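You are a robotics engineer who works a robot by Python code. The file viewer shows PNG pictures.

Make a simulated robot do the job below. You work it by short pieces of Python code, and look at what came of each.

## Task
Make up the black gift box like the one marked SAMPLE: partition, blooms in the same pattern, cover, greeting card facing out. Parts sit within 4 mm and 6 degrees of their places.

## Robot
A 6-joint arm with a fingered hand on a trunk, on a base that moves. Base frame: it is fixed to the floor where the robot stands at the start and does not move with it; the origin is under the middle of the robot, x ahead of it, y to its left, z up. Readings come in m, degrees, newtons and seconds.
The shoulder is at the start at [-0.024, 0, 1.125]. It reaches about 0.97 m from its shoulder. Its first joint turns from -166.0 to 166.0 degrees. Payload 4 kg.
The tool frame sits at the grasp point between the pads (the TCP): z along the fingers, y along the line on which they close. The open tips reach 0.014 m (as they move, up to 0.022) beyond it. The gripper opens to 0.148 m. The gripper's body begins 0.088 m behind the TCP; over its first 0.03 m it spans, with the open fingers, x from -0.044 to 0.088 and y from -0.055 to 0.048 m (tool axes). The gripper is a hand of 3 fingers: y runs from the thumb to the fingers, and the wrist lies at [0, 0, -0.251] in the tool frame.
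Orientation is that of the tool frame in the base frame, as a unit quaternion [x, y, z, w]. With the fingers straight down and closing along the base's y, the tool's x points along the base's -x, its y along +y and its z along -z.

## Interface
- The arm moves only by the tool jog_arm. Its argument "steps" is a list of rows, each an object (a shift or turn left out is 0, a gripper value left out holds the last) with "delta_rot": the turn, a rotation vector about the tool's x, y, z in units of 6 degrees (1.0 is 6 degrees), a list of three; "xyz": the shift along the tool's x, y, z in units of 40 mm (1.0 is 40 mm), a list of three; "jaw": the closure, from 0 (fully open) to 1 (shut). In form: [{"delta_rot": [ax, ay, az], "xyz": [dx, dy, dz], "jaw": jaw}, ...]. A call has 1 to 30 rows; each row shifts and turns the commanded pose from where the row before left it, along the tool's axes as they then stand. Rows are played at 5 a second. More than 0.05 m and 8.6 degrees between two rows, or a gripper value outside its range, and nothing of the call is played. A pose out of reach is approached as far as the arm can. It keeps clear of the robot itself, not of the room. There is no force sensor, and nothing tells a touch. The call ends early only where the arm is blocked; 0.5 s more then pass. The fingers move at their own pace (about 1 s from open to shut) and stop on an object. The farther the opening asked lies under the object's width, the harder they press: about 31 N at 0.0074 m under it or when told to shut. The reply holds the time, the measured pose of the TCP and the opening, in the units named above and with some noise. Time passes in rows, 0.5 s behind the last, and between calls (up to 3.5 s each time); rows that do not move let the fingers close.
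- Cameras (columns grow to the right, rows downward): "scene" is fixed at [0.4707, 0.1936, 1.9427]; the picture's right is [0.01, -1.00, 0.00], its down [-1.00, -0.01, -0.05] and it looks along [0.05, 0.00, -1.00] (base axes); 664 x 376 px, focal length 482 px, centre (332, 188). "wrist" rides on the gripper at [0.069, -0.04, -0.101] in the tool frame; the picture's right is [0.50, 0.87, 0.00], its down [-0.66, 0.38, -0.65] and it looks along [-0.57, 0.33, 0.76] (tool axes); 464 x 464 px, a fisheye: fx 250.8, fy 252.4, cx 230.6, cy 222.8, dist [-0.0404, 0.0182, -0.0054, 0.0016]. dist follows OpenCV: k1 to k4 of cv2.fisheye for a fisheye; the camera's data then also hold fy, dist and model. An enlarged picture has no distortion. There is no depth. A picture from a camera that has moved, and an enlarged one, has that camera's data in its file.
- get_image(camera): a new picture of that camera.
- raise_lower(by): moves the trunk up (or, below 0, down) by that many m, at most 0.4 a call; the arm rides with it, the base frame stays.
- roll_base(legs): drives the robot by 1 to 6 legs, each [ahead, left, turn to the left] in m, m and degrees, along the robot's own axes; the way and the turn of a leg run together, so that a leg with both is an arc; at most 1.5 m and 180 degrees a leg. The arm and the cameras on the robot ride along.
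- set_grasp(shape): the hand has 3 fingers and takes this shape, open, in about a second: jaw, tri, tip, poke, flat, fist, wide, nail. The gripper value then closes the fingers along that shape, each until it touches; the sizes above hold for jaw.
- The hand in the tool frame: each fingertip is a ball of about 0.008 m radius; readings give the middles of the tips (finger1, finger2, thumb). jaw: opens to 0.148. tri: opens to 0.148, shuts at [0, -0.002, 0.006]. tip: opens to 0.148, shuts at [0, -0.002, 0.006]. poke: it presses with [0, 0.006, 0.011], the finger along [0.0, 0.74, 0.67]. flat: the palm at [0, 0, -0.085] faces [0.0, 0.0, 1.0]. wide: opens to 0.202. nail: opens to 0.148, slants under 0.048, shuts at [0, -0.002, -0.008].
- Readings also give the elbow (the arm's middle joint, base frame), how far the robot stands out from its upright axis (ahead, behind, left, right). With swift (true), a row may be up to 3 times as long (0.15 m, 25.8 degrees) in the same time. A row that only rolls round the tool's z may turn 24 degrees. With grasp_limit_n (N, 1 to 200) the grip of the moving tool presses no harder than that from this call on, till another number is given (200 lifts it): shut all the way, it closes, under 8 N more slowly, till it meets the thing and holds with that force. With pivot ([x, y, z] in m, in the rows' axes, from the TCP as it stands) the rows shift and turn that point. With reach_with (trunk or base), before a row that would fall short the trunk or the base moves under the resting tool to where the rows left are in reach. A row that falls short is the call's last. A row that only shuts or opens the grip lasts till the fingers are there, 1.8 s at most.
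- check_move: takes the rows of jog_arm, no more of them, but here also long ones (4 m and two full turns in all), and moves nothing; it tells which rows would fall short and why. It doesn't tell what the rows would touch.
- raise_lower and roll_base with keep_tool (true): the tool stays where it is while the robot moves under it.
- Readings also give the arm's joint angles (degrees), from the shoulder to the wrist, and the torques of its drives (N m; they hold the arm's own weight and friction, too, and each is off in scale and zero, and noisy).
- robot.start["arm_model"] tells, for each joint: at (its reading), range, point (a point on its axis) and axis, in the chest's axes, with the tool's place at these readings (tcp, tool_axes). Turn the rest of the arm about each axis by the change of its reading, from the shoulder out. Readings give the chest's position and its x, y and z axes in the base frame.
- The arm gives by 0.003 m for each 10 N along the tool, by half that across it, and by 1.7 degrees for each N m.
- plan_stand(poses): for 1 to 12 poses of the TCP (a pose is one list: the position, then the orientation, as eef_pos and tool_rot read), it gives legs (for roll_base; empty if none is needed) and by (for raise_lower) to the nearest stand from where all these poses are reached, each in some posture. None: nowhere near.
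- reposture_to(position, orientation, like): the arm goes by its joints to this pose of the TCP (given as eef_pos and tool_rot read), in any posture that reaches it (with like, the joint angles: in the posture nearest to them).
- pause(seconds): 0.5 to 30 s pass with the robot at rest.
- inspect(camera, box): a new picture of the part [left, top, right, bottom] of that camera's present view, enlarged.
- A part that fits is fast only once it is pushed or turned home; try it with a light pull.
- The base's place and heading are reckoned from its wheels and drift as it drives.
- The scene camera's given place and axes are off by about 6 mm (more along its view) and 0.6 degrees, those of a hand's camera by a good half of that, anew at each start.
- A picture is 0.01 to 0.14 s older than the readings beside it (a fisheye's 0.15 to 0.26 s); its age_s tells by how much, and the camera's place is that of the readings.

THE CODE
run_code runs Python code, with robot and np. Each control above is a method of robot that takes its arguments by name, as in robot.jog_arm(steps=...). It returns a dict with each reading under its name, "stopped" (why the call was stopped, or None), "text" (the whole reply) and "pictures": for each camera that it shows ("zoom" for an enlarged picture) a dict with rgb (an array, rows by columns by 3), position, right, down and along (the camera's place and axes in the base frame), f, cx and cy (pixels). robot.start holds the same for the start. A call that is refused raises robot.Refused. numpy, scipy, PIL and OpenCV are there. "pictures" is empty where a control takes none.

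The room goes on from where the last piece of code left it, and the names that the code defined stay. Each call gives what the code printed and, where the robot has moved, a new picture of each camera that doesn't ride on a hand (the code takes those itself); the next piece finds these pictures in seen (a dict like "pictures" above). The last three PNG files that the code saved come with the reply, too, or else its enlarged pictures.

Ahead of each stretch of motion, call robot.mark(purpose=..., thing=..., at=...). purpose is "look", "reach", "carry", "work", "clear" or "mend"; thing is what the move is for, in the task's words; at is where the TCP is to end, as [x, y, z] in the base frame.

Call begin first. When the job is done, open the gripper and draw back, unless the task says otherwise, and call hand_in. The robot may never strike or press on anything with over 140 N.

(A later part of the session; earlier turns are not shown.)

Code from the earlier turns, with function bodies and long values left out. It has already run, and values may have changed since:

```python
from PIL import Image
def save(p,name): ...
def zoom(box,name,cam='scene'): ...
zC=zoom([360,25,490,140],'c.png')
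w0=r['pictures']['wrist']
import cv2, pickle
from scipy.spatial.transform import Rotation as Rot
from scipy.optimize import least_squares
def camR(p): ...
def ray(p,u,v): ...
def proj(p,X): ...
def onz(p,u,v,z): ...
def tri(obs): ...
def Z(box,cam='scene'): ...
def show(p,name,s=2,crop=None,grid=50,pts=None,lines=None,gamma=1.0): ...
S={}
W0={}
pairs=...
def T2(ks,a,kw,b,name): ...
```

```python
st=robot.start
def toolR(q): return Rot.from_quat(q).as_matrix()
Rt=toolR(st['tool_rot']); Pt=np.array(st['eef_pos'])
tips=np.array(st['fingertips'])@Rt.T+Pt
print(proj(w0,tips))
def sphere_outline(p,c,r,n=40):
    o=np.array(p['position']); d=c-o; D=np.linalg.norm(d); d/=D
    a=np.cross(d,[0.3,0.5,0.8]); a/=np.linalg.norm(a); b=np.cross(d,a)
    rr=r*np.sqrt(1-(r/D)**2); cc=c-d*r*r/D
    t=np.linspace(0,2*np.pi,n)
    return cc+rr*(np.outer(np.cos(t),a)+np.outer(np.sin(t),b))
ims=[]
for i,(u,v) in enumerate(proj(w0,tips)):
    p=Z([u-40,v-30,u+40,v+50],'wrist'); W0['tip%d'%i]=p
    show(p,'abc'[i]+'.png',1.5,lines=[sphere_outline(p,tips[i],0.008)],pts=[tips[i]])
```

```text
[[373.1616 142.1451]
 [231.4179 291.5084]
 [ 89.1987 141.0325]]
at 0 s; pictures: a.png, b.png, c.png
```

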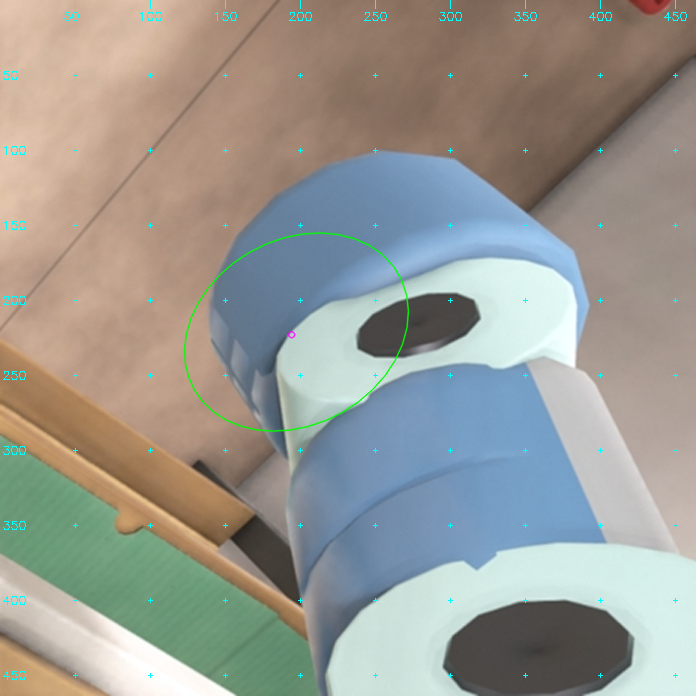

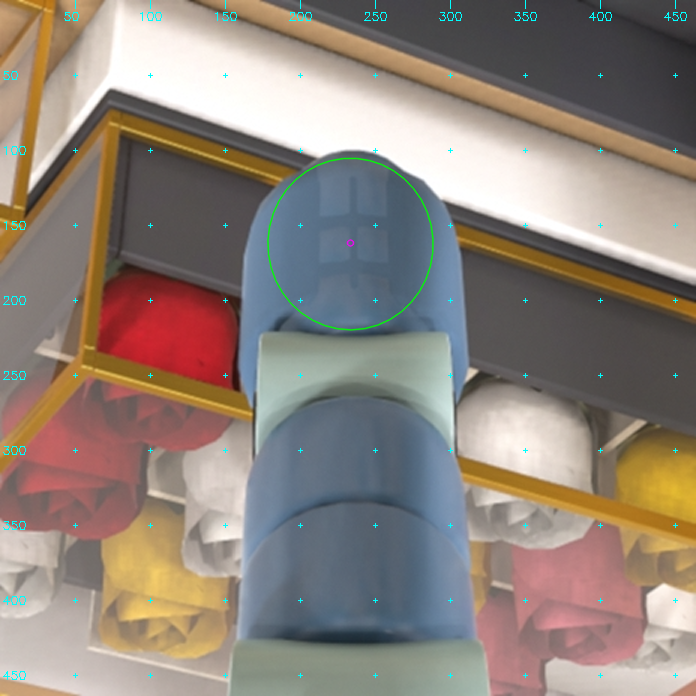

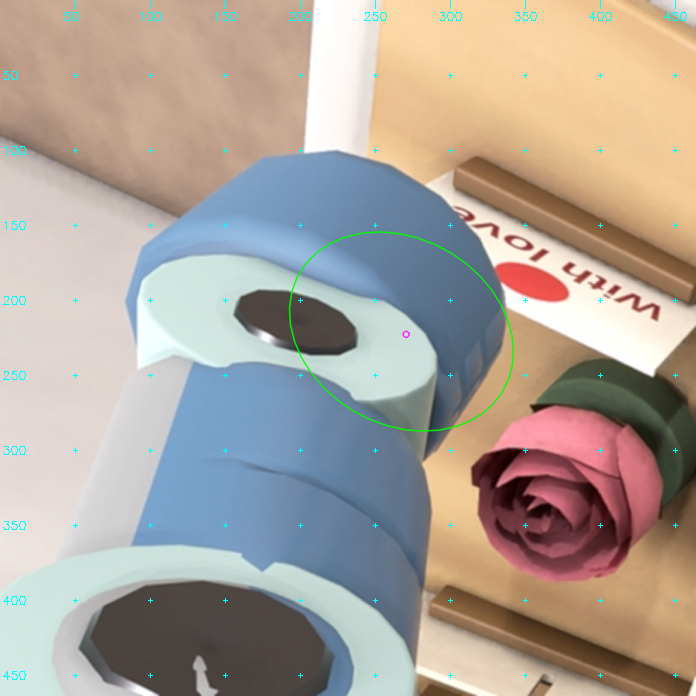

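```python
from scipy.spatial.transform import Slerp
R0=toolR([0,1,0,0])
def RY(yaw,tilt=None):
    "tool down, rolled by yaw about its own z; tilt = rotation vector (deg) in base axes"
    R=R0@Rot.from_euler('z',yaw,degrees=True).as_matrix()
    if tilt is not None: R=Rot.from_rotvec(np.radians(tilt)).as_matrix()@R
    return R
CMD={'p':np.array(st['eef_pos'],float),'R':R0.copy(),'jaw':0.0}
def J(width): return float(np.clip(1-width/0.148,0,1))
def make_rows(wps,v=0.04,w=7.5,acc=0.4,blend=0.03,vend=None,dj=0.2):
    P=[CMD['p']]+[np.array(x[0],float) for x in wps]
    Rs=[CMD['R']]; Js=[CMD['jaw']]
    for x in wps:
        Rs.append(x[1] if len(x)>1 and x[1] is not None else Rs[-1])
        Js.append(x[2] if len(x)>2 and x[2] is not None else Js[-1])
    n=len(P); sl=Slerp(np.arange(n),Rot.from_matrix(np.array(Rs)))
    P=np.array(P); L=np.linalg.norm(np.diff(P,axis=0),axis=1)
    us=np.linspace(0,n-1,400*(n-1)+1)
    X=np.c_[[np.interp(us,np.arange(n),P[:,k]) for k in range(3)]].T
    for i in range(1,n-1):
        b=min(blend,L[i-1]*0.5,L[i]*0.5)
        if b<1e-4: continue
        ua,ub=i-b/L[i-1],i+b/L[i]; A=P[i]+(P[i-1]-P[i])*b/L[i-1]; B=P[i]+(P[i+1]-P[i])*b/L[i]
        m=(us>ua)&(us<ub); t=np.where(us[m]<i,0.5*(us[m]-ua)/(i-ua),0.5+0.5*(us[m]-i)/(ub-i))[:,None]
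        X[m]=(1-t)**2*A+2*t*(1-t)*P[i]+t*t*B
    RR=sl(us); JJ=np.interp(us,np.arange(n),Js)
    ds=np.maximum.reduce([np.linalg.norm(np.diff(X,axis=0),axis=1)/v,np.degrees((RR[:-1].inv()*RR[1:]).magnitude())/w,np.abs(np.diff(JJ))/dj])
    s=np.r_[0,np.cumsum(ds+1e-9)]; T=s[-1]
    N=1
    while True:
        k=np.arange(N); prof=np.minimum(1,np.minimum((k+1)*acc,(N-k)*acc))
        if prof.sum()>=T-1e-6: break
        N+=1
    ss=np.cumsum(prof)/prof.sum()*T; uu=np.clip(np.interp(ss,s,us),0,n-1); uu[-1]=n-1
    rows=[]; p=CMD['p'].copy(); R=CMD['R'].copy(); path=[]
    for u in uu:
        q=np.array([np.interp(u,us,X[:,k]) for k in range(3)]); Rq=sl(u).as_matrix(); j=float(np.interp(u,us,JJ))
        rows.append({'xyz':(R.T@(q-p)/0.04).tolist(),'delta_rot':(np.degrees(Rot.from_matrix(R.T@Rq).as_rotvec())/6).tolist(),'jaw':j})
        p,R=q,Rq; path.append((p,R,j))
    return rows,path
LAST={}
def report(r):
    e=np.array(r['eef_pos']); Rm=toolR(r['tool_rot'])
    print('t',r['t'],'pos',e,'err mm',np.round((e-CMD['p'])*1000,1),'rot err',np.round(np.degrees(Rot.from_matrix(Rm@CMD['R'].T).as_rotvec()),2),'w',r['gripper_width'],'stop',r['stopped'])
    LAST.clear(); LAST.update(r)
def go(wps,hold=0,kw=None,**k):
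    rows,path=make_rows(wps,**k)
    for _ in range(hold): rows.append({'jaw':rows[-1]['jaw']}); path.append(path[-1])
    for i in range(0,len(rows),30):
        r=robot.jog_arm(steps=rows[i:i+30],**(kw or {}))
        p,R,j=path[min(i+30,len(rows))-1]; CMD.update(p=p.copy(),R=R.copy(),jaw=j)
        report(r)
        if r['stopped']: print(r['text']); break
    return r
def chk(wps,**k):
    rows,path=make_rows(wps,**k); r=robot.check_move(steps=rows[:30]); print(len(rows),r['text']); return r
wp=[((0.588,-0.027,0.93),RY(90),J(0.03))]
chk(wp)
robot.mark(purpose='reach',thing='near long partition strip',at=[0.588,-0.027,0.842])
r=go(wp); print(r['text'])
V={}
def shot(name):
    p=robot.get_image(camera='wrist'); w=p['pictures']['wrist']; V[name]=w; return w
w=shot('h1'); show(w,'a.png',2.5)
```

```text
14 every row is in reach
fingertips at the last pose, as now bent (base frame): [[0.63, 0.044, 0.924], [0.63, -0.098, 0.924], [0.507, -0.027, 0.924]]
t 3.3 pos [ 0.5901 -0.0264  0.9288] err mm [ 2.1  0.6 -1.2] rot err [ 0.08  0.08 -0.16] w 0.0284 stop None
t: 3.3
eef_pos: [0.5901, -0.0264, 0.9288]
tool_rot: [0.708, 0.706, 0.0, -0.001]
gripper_width: 0.0284
shape: jaw
fingertips: [[0.0115, 0.006, 0.0014], [-0.011, 0.0055, 0.0017], [0.0006, -0.0171, 0.0033]]
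joint angles: [2.5, 41.3, 0.0, 75.4, 0.4, 55.6, -2.5]
joint torques: [0.27, -23.09, 0.96, -6.53, -0.1, -0.04, -0.1]
elbow: [0.2825, -0.0114, 1.342]
joints allow a turn about the tool's z of: [170.0, -170.0]
trunk travel left (down, up): [-0.275, 0.042]
robot x, y, heading: [0.0015, 0.0001, -0.1]
stands out: [0.637, 0.278, 0.345, 0.26]
chest position: [-0.0533, 0.0006, 1.1303]
chest axes: [[0.9912, 0.0, -0.1322], [0.0, 1.0, 0.0], [0.1322, 0.0, 0.9912]]
at 3 s; pictures: scene, a.png
```

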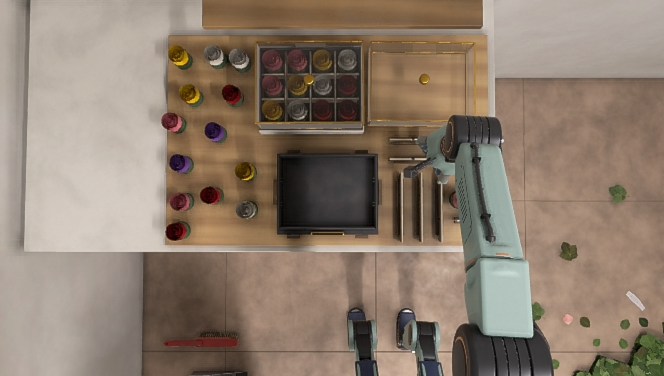

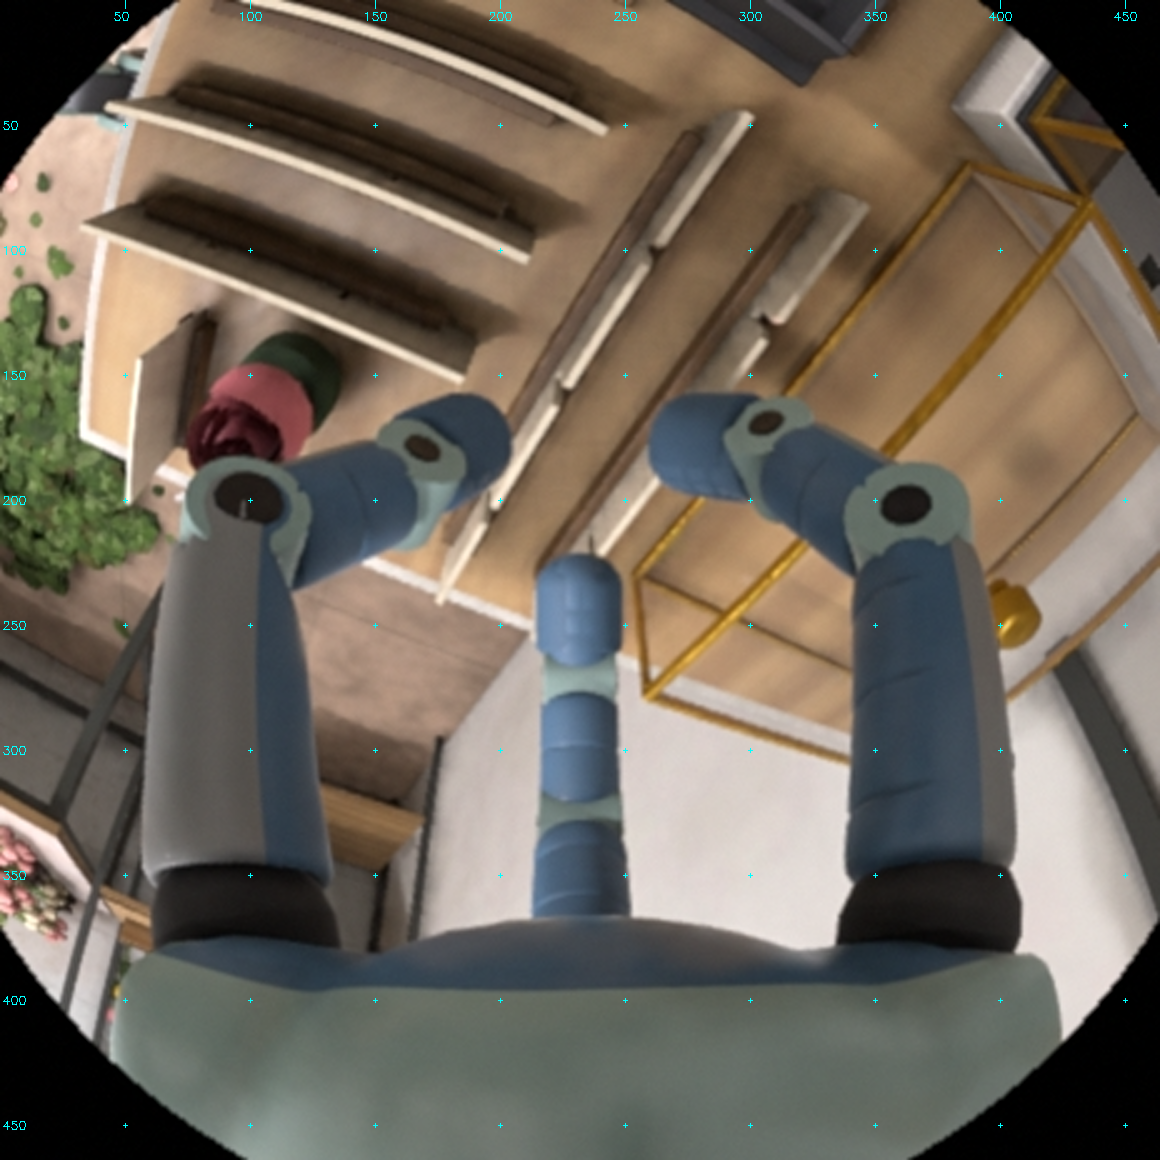

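```python
r=robot.get_image(camera='wrist'); print(r['text']); print(r.keys()); w=r['pictures']['wrist']; print(w['position'],V['h1']['position'])
def tipsW(r): return np.array(r['fingertips'])@toolR(r['tool_rot']).T+np.array(r['eef_pos'])
rr=r if 'fingertips' in r else LAST
tp=tipsW(rr)
p=Z([150,130,330,310],'wrist'); V['h1t']=p
show(p,'a.png',2.5,lines=[sphere_outline(p,t,0.008) for t in tp],pts=tp)
p=Z([180,20,360,200],'wrist'); V['h1a']=p; show(p,'b.png',2.5)
S['hand1']=Z([390,110,500,190]); show(S['hand1'],'c.png',2,pts=tp)
```

```text
taken
dict_keys(['stopped', 'text', 'taken', 'pictures'])
[0.5493 0.0429 1.0288] [0.5493 0.0429 1.0288]
at 3 s; pictures: a.png, b.png, c.png
```

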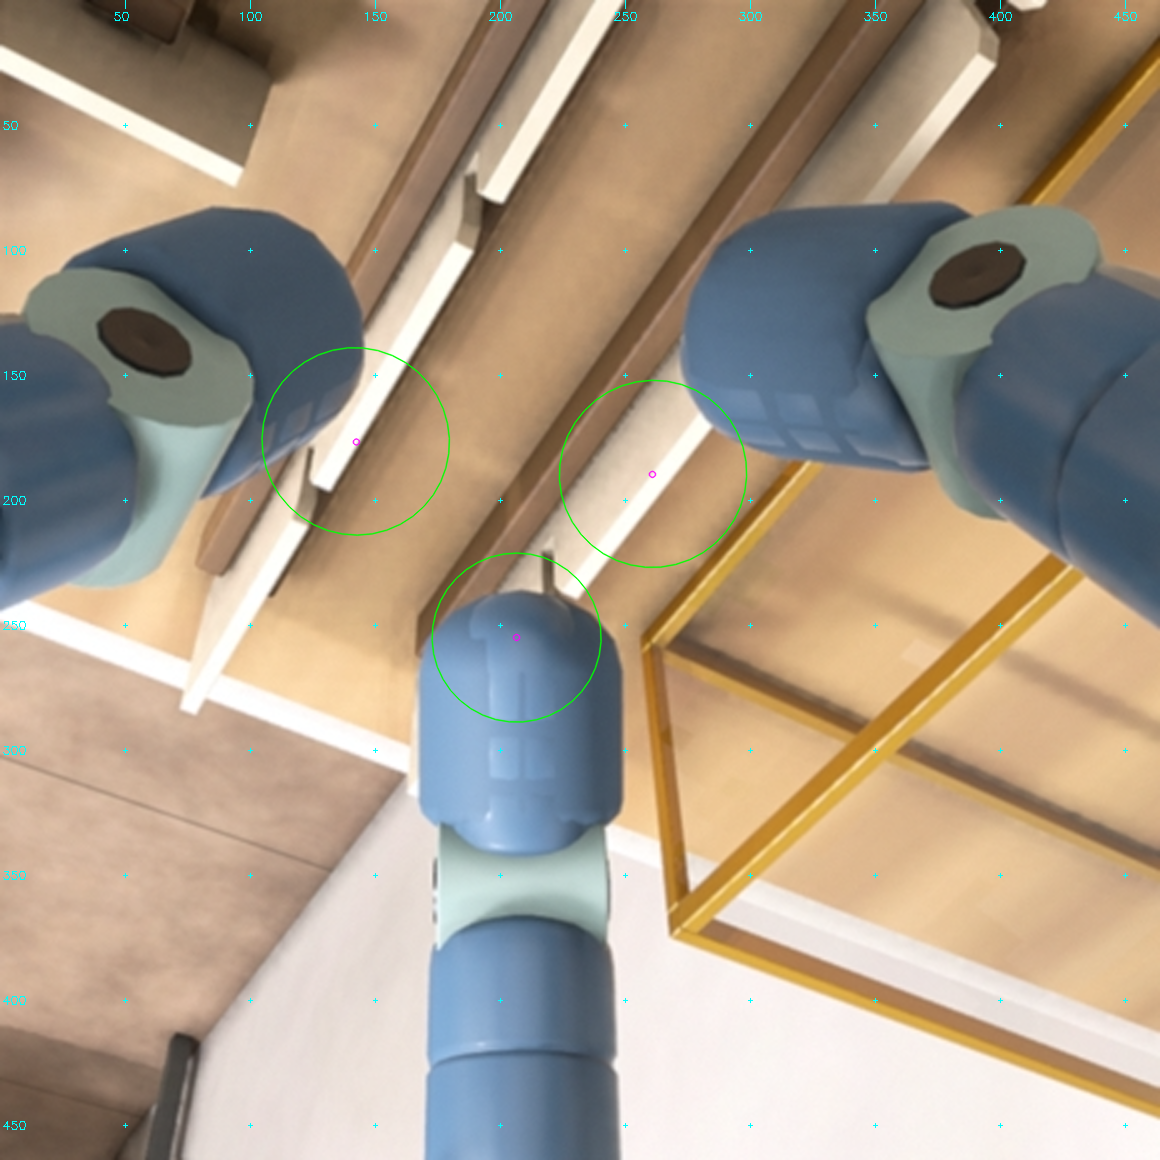

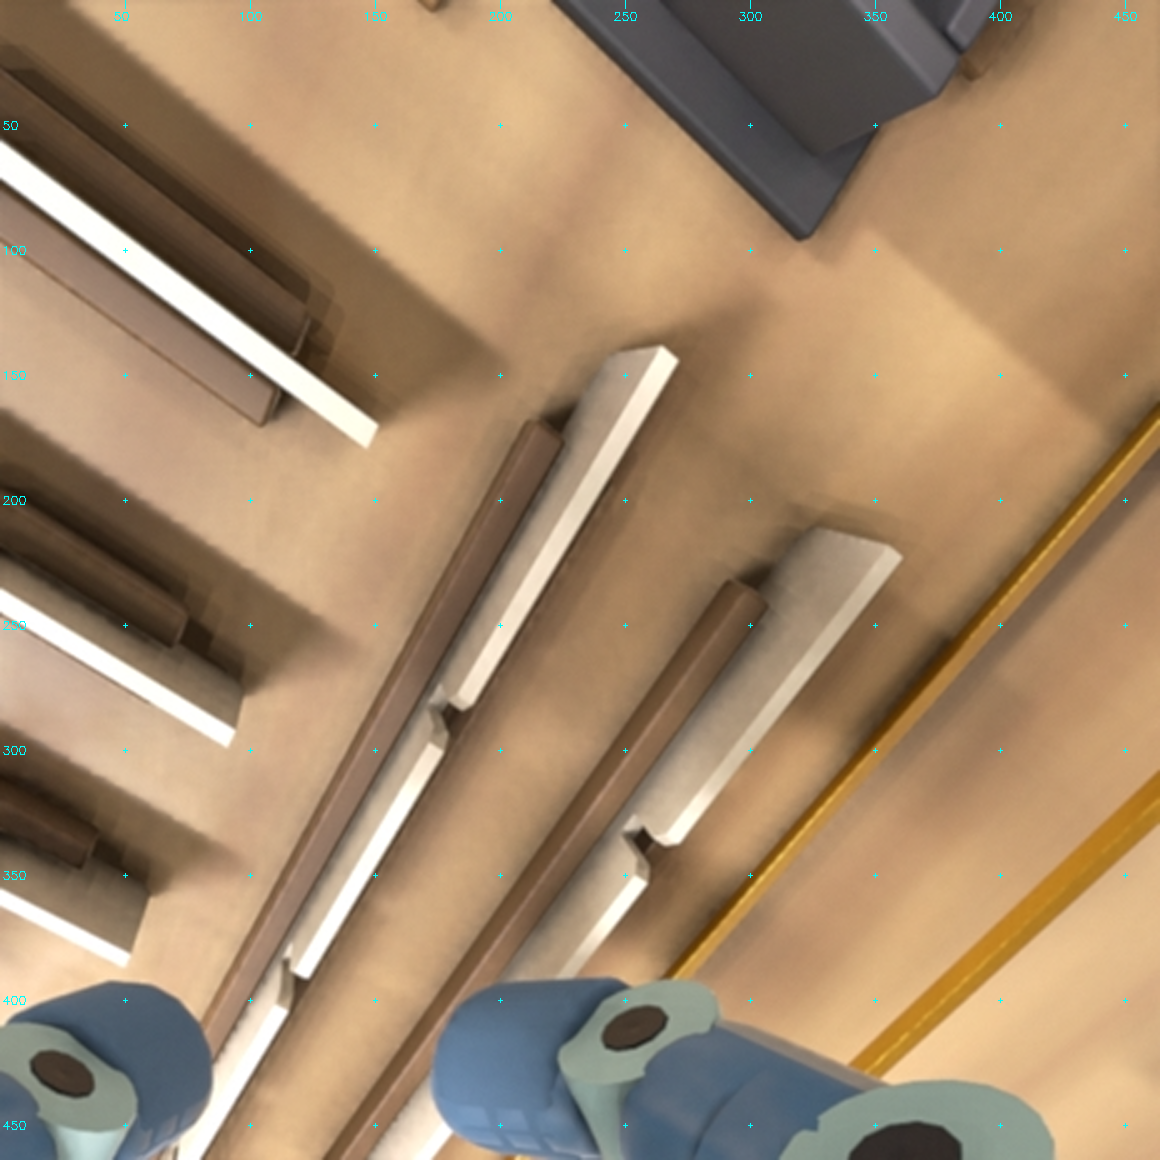

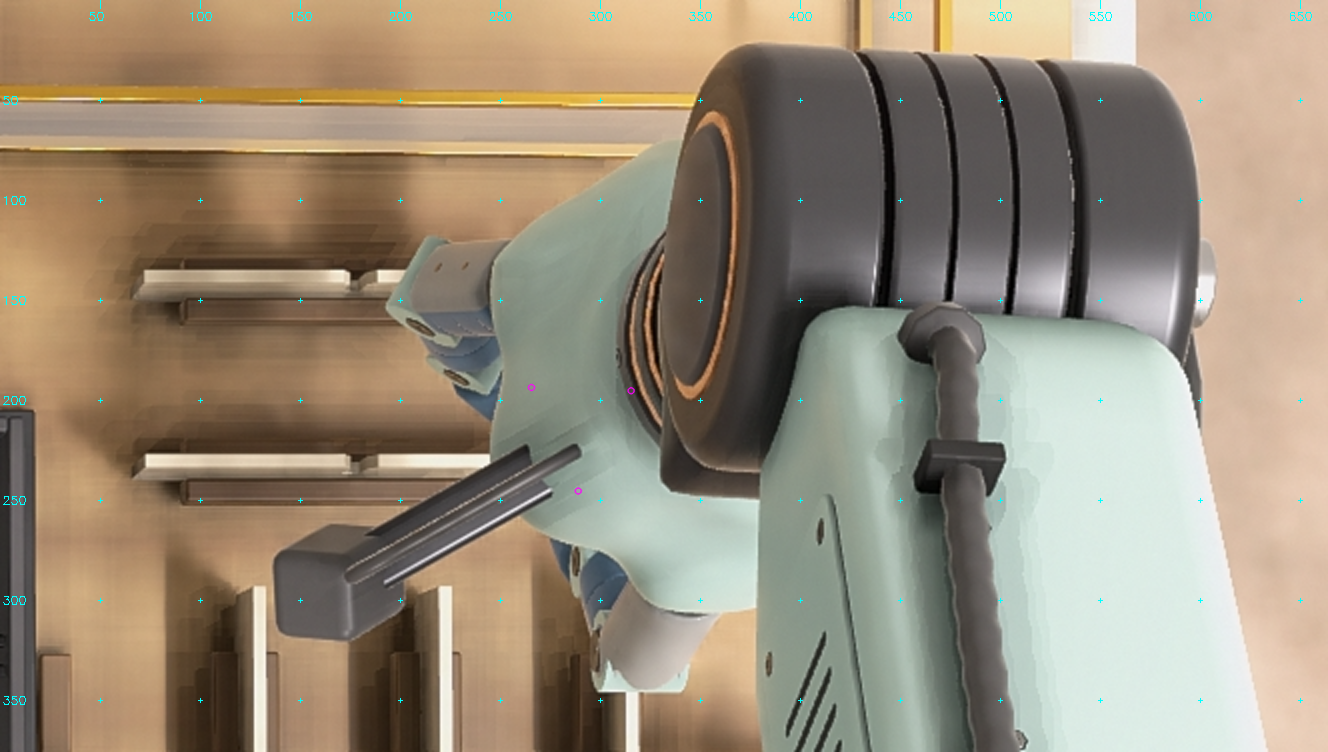

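```python
r=robot.pause(seconds=0.5); report(r); print(r['fingertips'],r['joint angles'])
tp=tipsW(r)
p=Z([150,130,330,310],'wrist'); V['h1t']=p; print(p['position'],p['age_s'])
Rt=toolR(r['tool_rot']); Pt=np.array(r['eef_pos'])
nom=np.array([[0.866,0.5,0],[-0.866,0.5,0],[0,-1,0]])*0.023+[0,0,0.006]
show(p,'a.png',2.5,lines=[sphere_outline(p,t,0.008) for t in nom@Rt.T+Pt],pts=tp)
p=Z([180,20,360,200],'wrist'); V['h1a']=p; show(p,'b.png',2.5)
w=shot('h1')
```

```text
t 3.8 pos [ 0.5901 -0.0264  0.9291] err mm [ 2.1  0.6 -0.9] rot err [-0.08 -0.08 -0.16] w 0.0294 stop None
[[0.0188, 0.011, 0.0062], [-0.019, 0.0115, 0.0063], [0.0, -0.0231, 0.0062]] [2.5, 41.2, 0.0, 75.6, 0.4, 55.5, -2.6]
[0.5498 0.043  1.0279] 0.159
at 4 s; pictures: scene, a.png, b.png
```

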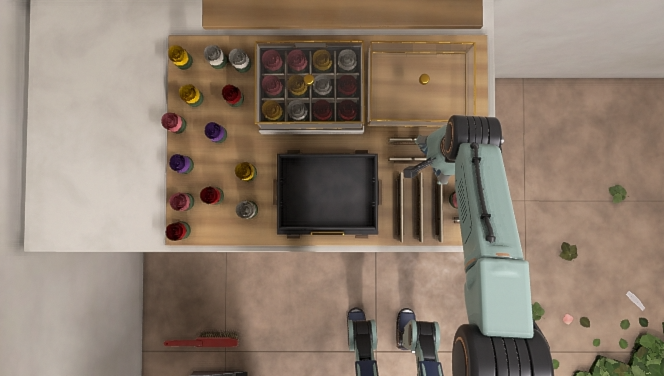

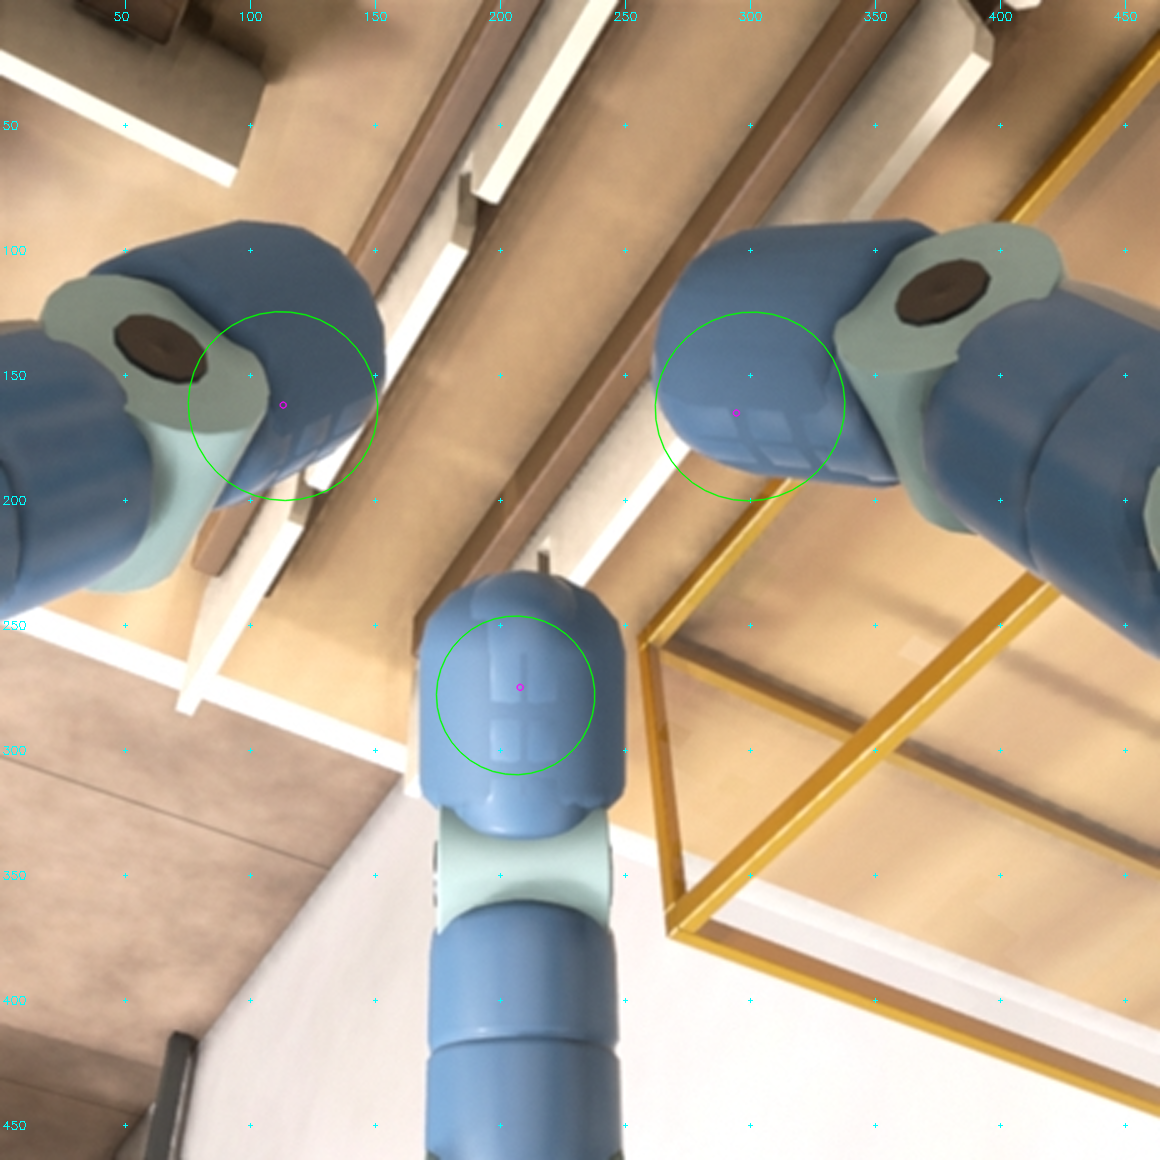

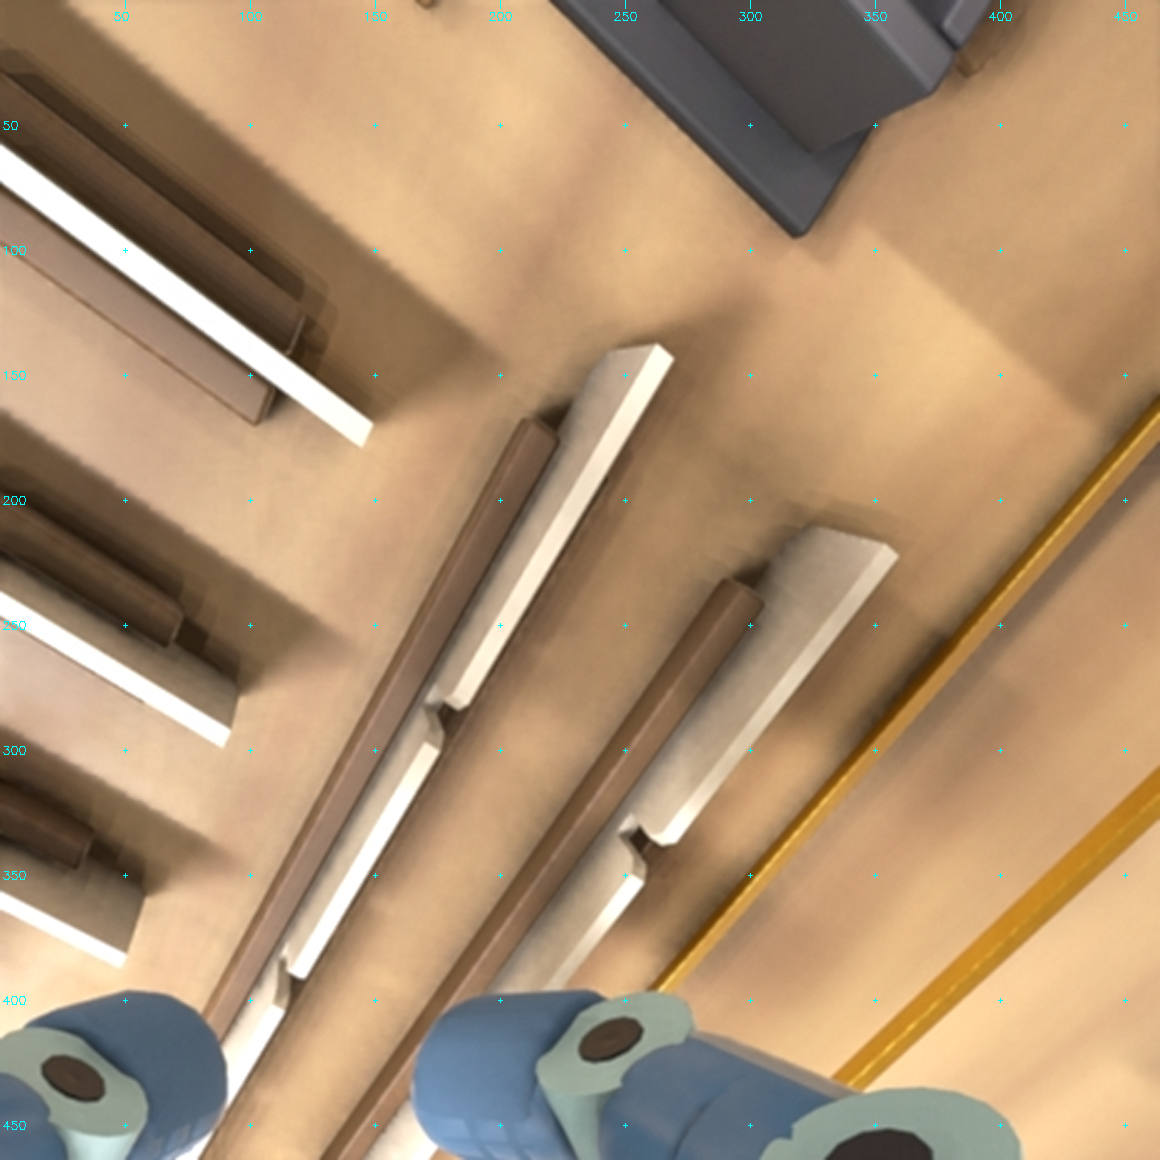

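```python
V['h1b']=Z([20,20,200,210],'wrist'); show(V['h1b'],'a.png',2.5)
V['h1c']=Z([300,20,460,180],'wrist'); show(V['h1c'],'b.png',2.5)
S['cover']=dict(zC); show(S['cover'],'c.png',2)
```

```text
at 4 s; pictures: a.png, b.png, c.png
```

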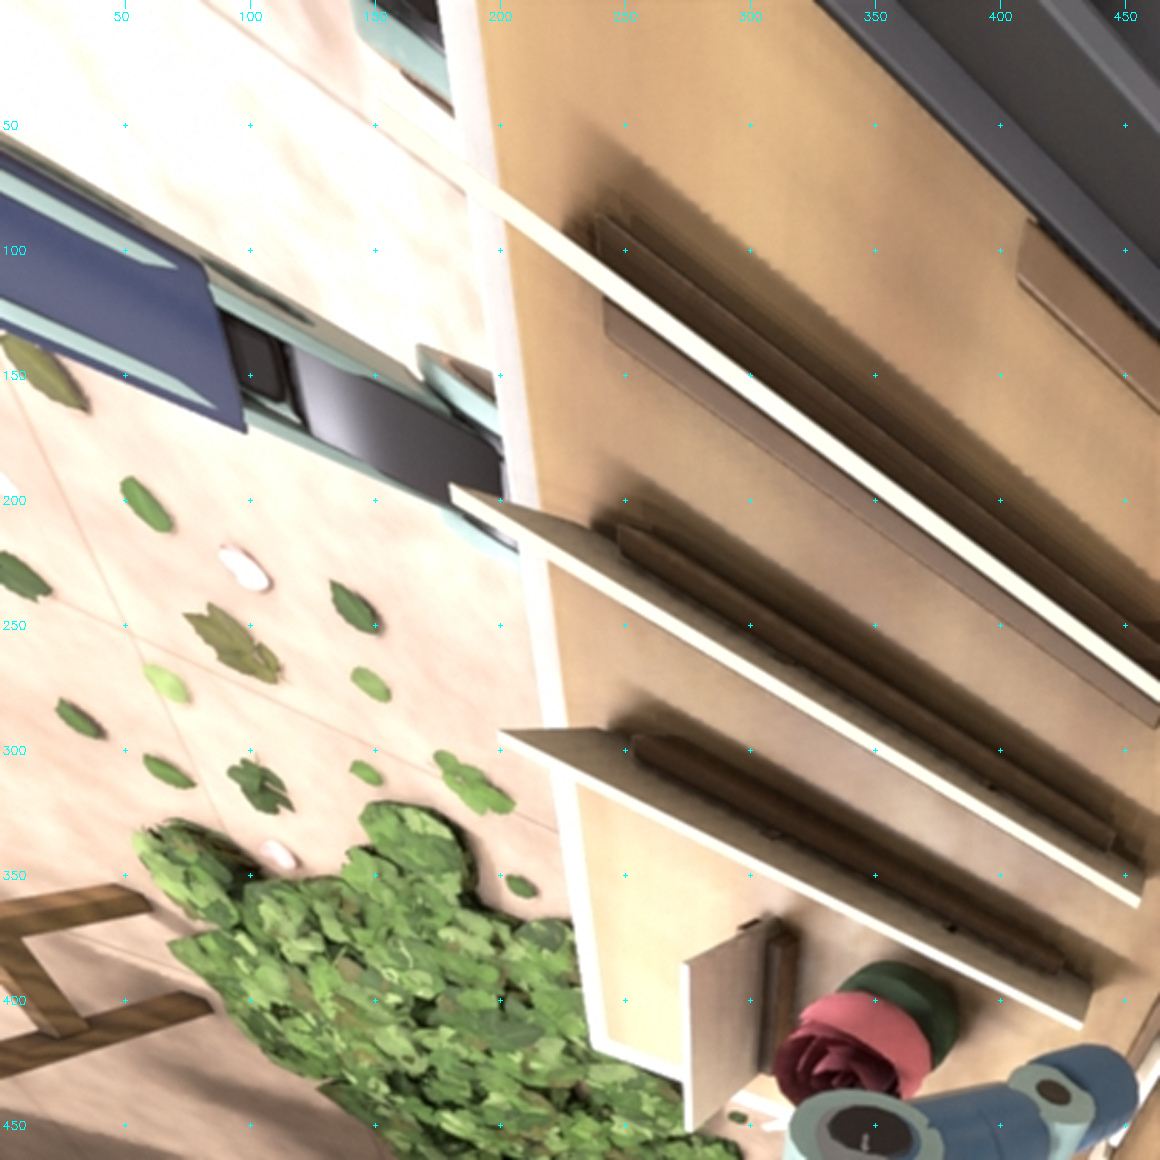

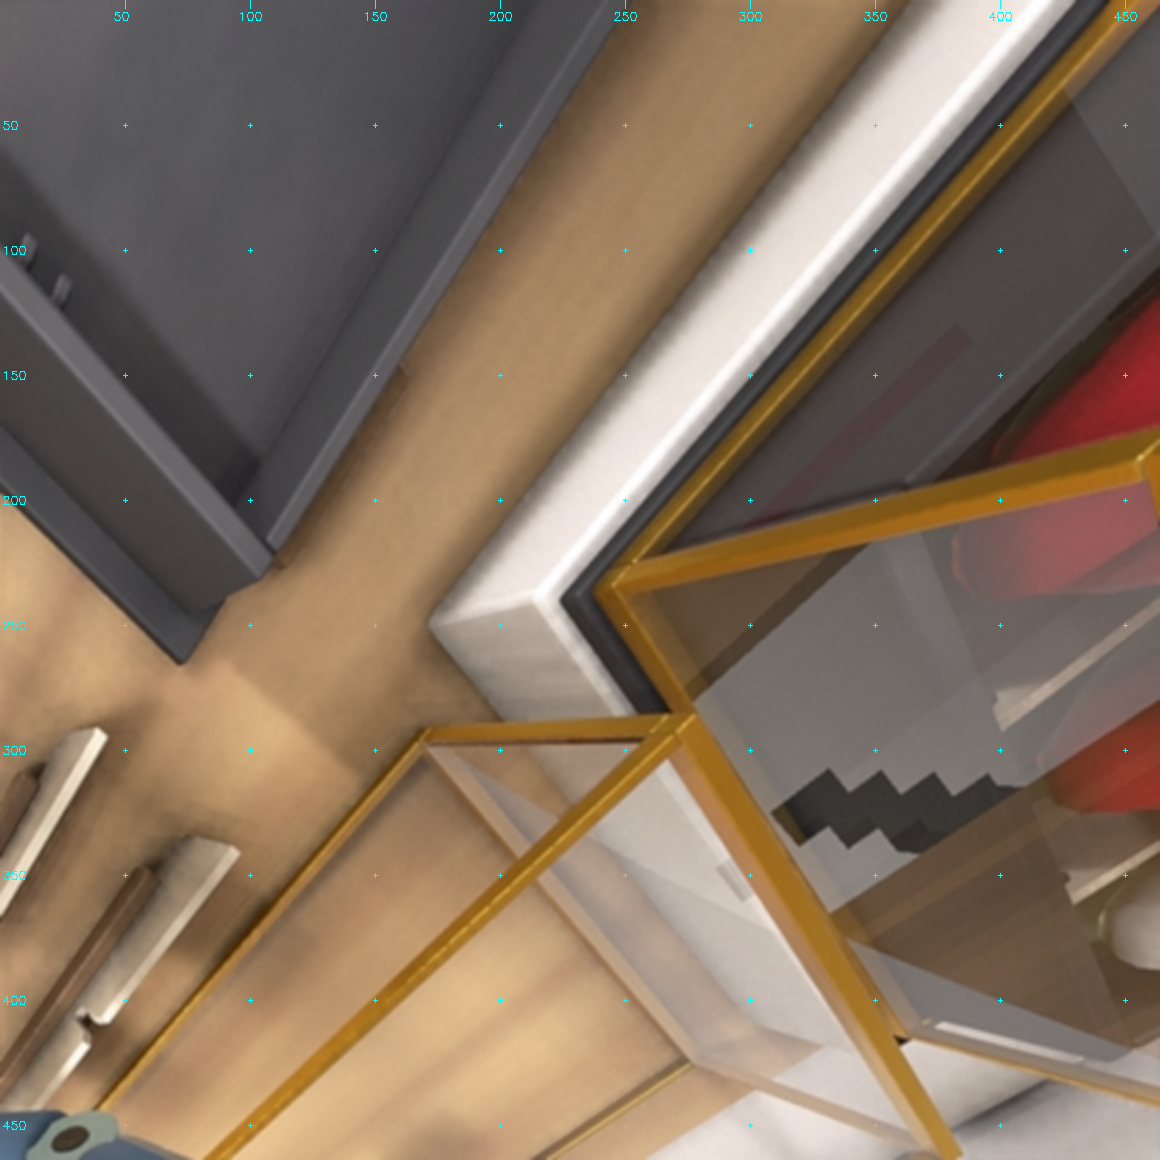

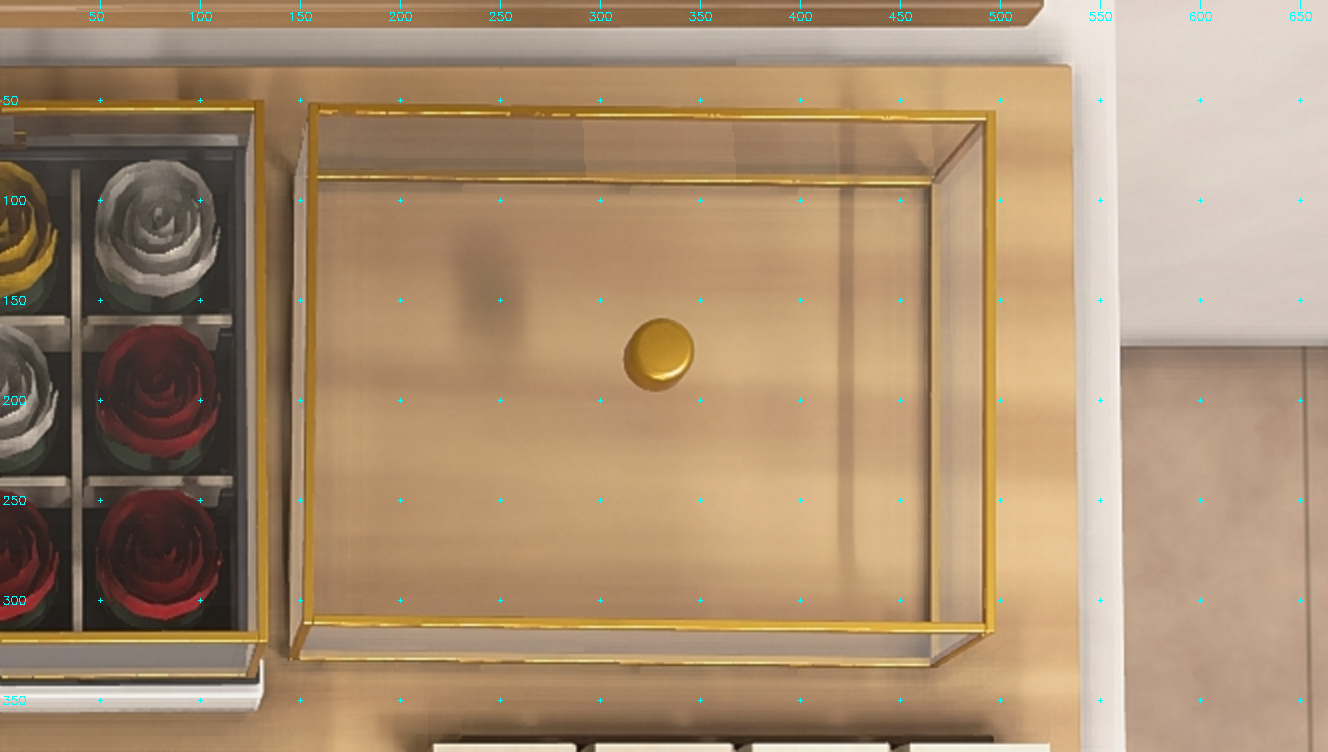

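```python
OBS=[]
def ob(view,p,s,d,sig=1.0):
    for k,(u,v) in d.items(): OBS.append((k,view,p,u/s,v/s,sig))
ob('S',S['box'],2,{k:a for k,(a,b) in pairs.items()}); ob('w0',W0['box'],2.5,{k:b for k,(a,b) in pairs.items()},1.2)
ob('S',S['short'],2,dict(S1f=(400,70),S2f=(586,70),S3f=(772,70),S2n=(591,727),S3n=(778,727),cardL=(920,523),cardR=(1208,523)))
ob('S',S['long'],2,dict(LnL=(94,496),LnR=(1234,497),LfL=(93,260),LfR=(1231,260)))
ob('S',S['cover'],2,dict(cvTNL=(304,625),cvBNL=(290,659),cvTNR=(993,634)),1.5)
ob('w0',W0['strips'],2.5,dict(S1f=(803,962),S2f=(642,897),S3f=(470,829),S1n=(1078,470),S2n=(881,366),S3n=(668,250),LnL=(852,1064),LfL=(795,1155),cardL=(419,424)))
ob('h1',V['h1a'],2.5,dict(S1f=(368,435),S2f=(227,740),S3f=(124,961),LnL=(665,351),LfL=(892,549),flFR=(800,231)))
ob('h1',V['h1t'],2.5,dict(S3f=(232,180),LnR=(185,711),cvTNR=(672,937)))
ob('h1',V['h1b'],2.5,dict(S2n=(451,492),S3n=(501,736),cardL=(686,965),cardR=(689,1130),S2f=(1140,903),S3f=(1081,1025)))
ob('h1',V['h1c'],2.5,dict(cvTNL=(695,710),cvBNL=(424,730)),2)
SAMEZ=[['flNR','flNL','flFR'],['wNR','wNL','wFR','wFL'],['hNR','hNL'],['S1f','S2f','S3f','S1n','S2n','S3n','LnL','LnR','LfL','LfR'],['cardL','cardR'],['cvTNL','cvTNR']]
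CAL={'S':np.zeros(6),'W':np.zeros(6),'v':{}}
def adj(p,d,e=None):
    q=dict(p); R=camR(p); o=np.array(p['position'])+R@d[:3]; R=R@Rot.from_rotvec(d[3:]).as_matrix()
    if e is not None:
        # pose noise, about a point 0.12 m along the view (near the TCP)
        c=o+R[:,2]*0.12; E=Rot.from_rotvec(e[3:]).as_matrix(); o=c+E@(o-c)+e[:3]; R=E@R
    q.update(position=o,right=R[:,0],down=R[:,1],along=R[:,2]); return q
def cS(p): return adj(p,CAL['S'])
def cW(p,view=None): return adj(p,CAL['W'],CAL['v'].get(view))
PTS={}
def BA(verbose=True):
    names=sorted({o[0] for o in OBS}); views=sorted({o[1] for o in OBS}-{'S'})
    X0=[]
    for n in names:
        os_=[(o[2],o[3],o[4]) for o in OBS if o[0]==n]
        if n in PTS: X0.append(PTS[n])
        elif len({o[1] for o in OBS if o[0]==n})>1: X0.append(tri(os_)[0])
        else: X0.append(onz(*os_[0],0.845))
    x0=np.r_[CAL['S'],CAL['W'],np.zeros(6*len(views)),np.ravel(X0)]
    groups={}
    for i,o in enumerate(OBS): groups.setdefault(id(o[2]),[]).append(i)
    ni={n:i for i,n in enumerate(names)}
    def res(x,split=False):
        dS,dW=x[:6],x[6:12]; E=x[12:12+6*len(views)].reshape(-1,6); X=x[12+6*len(views):].reshape(-1,3)
        out=np.zeros((len(OBS),2))
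        for g in groups.values():
            o=OBS[g[0]]; q=adj(o[2],dS) if o[1]=='S' else adj(o[2],dW,E[views.index(o[1])])
            uv=proj(q,X[[ni[OBS[i][0]] for i in g]])
            out[g]=(uv-np.array([OBS[i][3:5] for i in g]))/np.array([[OBS[i][5]*0.7] for i in g])
        if split: return out
        pr=[dS[:3]/[.005,.005,.01],dS[3:]/np.radians(.5),dW[:3]/.002,dW[3:]/np.radians(.3),(E[:,:3]/.0003).ravel(),(E[:,3:]/np.radians(.1)).ravel()]
        for g in SAMEZ:
            z=X[[ni[n] for n in g if n in ni],2]
            if len(z)>1: pr.append((z-z.mean())/.0003)
        pr.append(((X-np.array(X0))/0.05).ravel())
        return np.concatenate([out.ravel()]+pr)
    s=least_squares(res,x0,x_scale=1e-3,loss='soft_l1',f_scale=2)
    x=s.x; CAL['S']=x[:6]; CAL['W']=x[6:12]
    for i,v in enumerate(views): CAL['v'][v]=x[12+6*i:18+6*i]
    X=x[12+6*len(views):].reshape(-1,3); PTS.update({n:X[i] for i,n in enumerate(names)})
    sd=np.sqrt(np.diag(np.linalg.inv(s.jac.T@s.jac)))
    r=res(x,True)
    print('rms',np.sqrt((r**2).mean()),'\nS',x[:3]*1e3,np.degrees(x[3:6]),'\nW',x[6:9]*1e3,np.degrees(x[9:12]),'sd',sd[6:9]*1e3,np.degrees(sd[9:12]))
    for v in views: print(v,np.round(CAL['v'][v][:3]*1e3,2),np.round(np.degrees(CAL['v'][v][3:]),2))
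    for o,e in zip(OBS,r):
        if np.abs(e).max()>2.5: print('  big',o[0],o[1],np.round(e,1))
    if verbose:
        sx=sd[12+6*len(views):].reshape(-1,3)
        for i,n in enumerate(names): print(n,X[i],np.round(sx[i]*1e3,1))
BA()
```

```text
rms 0.4419834357439985 
S [-2.2173 -2.3208 -6.5488] [-0.027  -0.1907 -0.2906] 
W [-0.4773  1.9367  2.0647] [-0.1245  0.1686  0.0125] sd [1.068  1.713  1.8339] [0.118  0.1882 0.2082]
h1 [-0.02 -0.05  0.01] [0.03 0.01 0.03]
w0 [ 0.01  0.04 -0.02] [ 0.02 -0.02 -0.01]
LfL [0.6362 0.068  0.8442] [1.4 1.3 2.6]
LfR [ 0.6384 -0.1489  0.8443] [1.1 1.1 2.6]
LnL [0.5909 0.0676 0.8442] [1.2 1.2 2.6]
LnR [ 0.5931 -0.1493  0.8442] [0.9 0.9 2.6]
S1f [0.5603 0.0397 0.8443] [1.  1.1 2.6]
S1n [0.4    0.0382 0.8443] [0.9 1.  2.6]
S2f [ 0.5608 -0.0058  0.8443] [0.9 0.9 2.6]
S2n [ 0.4006 -0.0073  0.8443] [0.7 0.8 2.6]
S3f [ 0.5611 -0.0513  0.8443] [0.8 0.8 2.6]
S3n [ 0.4012 -0.0528  0.8441] [0.6 0.7 2.6]
cardL [ 0.4514 -0.0834  0.8603] [0.5 0.5 2.6]
cardR [ 0.4519 -0.152   0.8603] [0.6 0.6 2.6]
cvBNL [0.6729 0.1164 0.8123] [1.9 1.7 3.3]
cvTNL [0.6715 0.1165 0.8845] [1.7 1.6 2.5]
cvTNR [ 0.672  -0.1171  0.8847] [1.3 1.3 2.5]
flFR [0.6058 0.0923 0.814 ] [1.4 1.4 2.8]
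flNL [0.4136 0.3284 0.814 ] [2.  2.4 2.8]
flNR [0.4154 0.0902 0.814 ] [1.1 1.2 2.8]
hNL [0.4137 0.2474 0.8324] [1.7 2.  2.9]
hNR [0.4147 0.1712 0.8326] [1.4 1.6 2.9]
wFL [0.5977 0.3236 0.8541] [2.2 2.4 2.7]
wFR [0.5998 0.0984 0.8541] [1.4 1.4 2.7]
wNL [0.4276 0.3216 0.8541] [2.  2.3 2.7]
wNR [0.4294 0.0972 0.8542] [1.1 1.2 2.7]
at 4 s; pictures: none, as the robot has not moved
```

```python
def toolframe(r): return np.array(r['eef_pos']),toolR(r['tool_rot'])
Pt,Rt=toolframe(LAST)
def on_tool_plane(p,u,v,n,d,Pt,Rt):
    o,dd=ray(p,u,v); o=Rt.T@(o-Pt); dd=Rt.T@dd; n=np.array(n,float); return o+dd*(d-n@o)/(n@dd)
for nm,q in (('nom',V['h1t']),('cal',cW(V['h1t']))):
    print(nm,'thumb hub',on_tool_plane(q,161/2.5,349/2.5,[1,0,0],0.0095,Pt,Rt))
    a=on_tool_plane(q,943/2.5,292/2.5,[0.5,-0.866,0],0.0095,Pt,Rt); print('f1 hub',a,a@[0.866,0.5,0])
    for u,v in [(90,272),(240,221),(310,235),(365,285),(385,360),(370,415),(300,468),(215,508)]:
        print((u,v),on_tool_plane(q,u/2.5,v/2.5,[1,0,0],0.0,Pt,Rt),on_tool_plane(q,u/2.5,v/2.5,[1,0,0],0.007,Pt,Rt))
q=cW(V['h1']); 
show(V['h1'],'a.png',4,crop=(40,130,260,400),grid=20)
```

```text
nom thumb hub [ 0.0095 -0.035  -0.0083]
f1 hub [ 0.0402  0.0122 -0.0052] 0.04089871619372448
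(90, 272) [ 0.     -0.0418  0.0123] [ 0.007  -0.0416  0.0011]
(240, 221) [ 0.     -0.0312  0.0327] [ 0.007  -0.0321  0.0193]
(310, 235) [ 0.     -0.0241  0.0367] [ 0.007  -0.0258  0.023 ]
(365, 285) [ 0.     -0.0176  0.0324] [ 0.007  -0.0199  0.0191]
(385, 360) [ 0.     -0.0144  0.0207] [ 0.007  -0.017   0.0086]
(370, 415) [ 0.     -0.0152  0.0107] [ 0.007  -0.0177 -0.0004]
(300, 468) [ 0.     -0.0206 -0.0013] [ 0.007  -0.0226 -0.0112]
(215, 508) [ 0.     -0.0265 -0.0107] [ 0.007  -0.0279 -0.0196]
cal thumb hub [ 0.0095 -0.0339 -0.0122]
f1 hub [ 0.0387  0.0114 -0.009 ] 0.03921894278990205
(90, 272) [ 0.     -0.0402  0.0082] [ 0.007  -0.0402 -0.0031]
(240, 221) [ 0.     -0.03    0.0277] [ 0.007  -0.031   0.0144]
(310, 235) [ 0.     -0.0233  0.0316] [ 0.007  -0.0249  0.0179]
(365, 285) [ 0.     -0.0169  0.0274] [ 0.007  -0.0193  0.0142]
(385, 360) [ 0.     -0.014   0.0162] [ 0.007  -0.0166  0.0041]
(370, 415) [ 0.     -0.0147  0.0066] [ 0.007  -0.0173 -0.0045]
(300, 468) [ 0.     -0.02   -0.0049] [ 0.007  -0.022  -0.0148]
(215, 508) [ 0.     -0.0257 -0.0139] [ 0.007  -0.0271 -0.0229]
at 4 s; pictures: a.png
```

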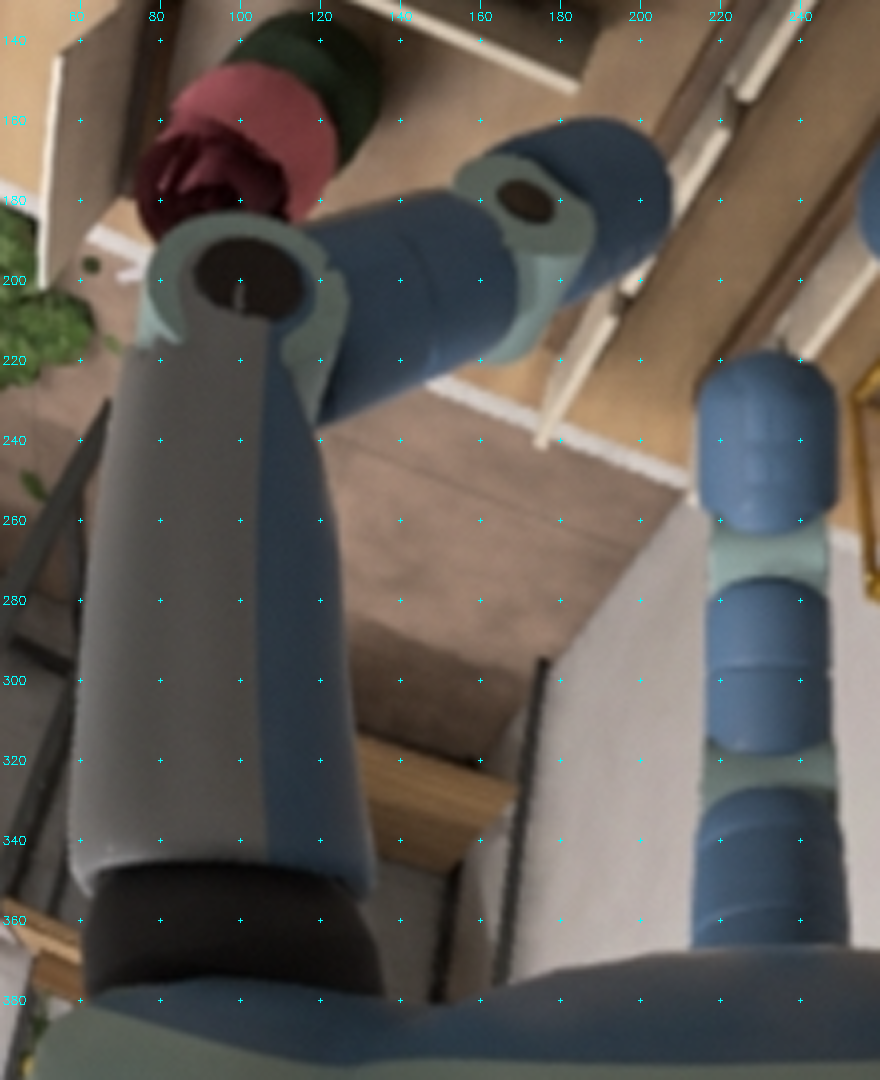

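```python
CMD['p']=np.array([0.5901,-0.0264,0.9290])
YL=90-0.58-0.16
r=go([((0.5945,-0.024,0.875),RY(YL)),((0.595,-0.024,0.841),)],v=0.03,hold=1)
w=shot('g1pre'); show(w,'a.png',2)
print(r['fingertips'])
```

```text
t 5.3 pos [ 0.5967 -0.0251  0.8422] err mm [ 1.7 -1.1  1.2] rot err [-0.08 -0.08 -0.42] w 0.0294 stop None
[[0.0188, 0.011, 0.0062], [-0.0203, 0.0106, 0.006], [0.0, -0.0231, 0.0062]]
at 5 s; pictures: scene, a.png
```

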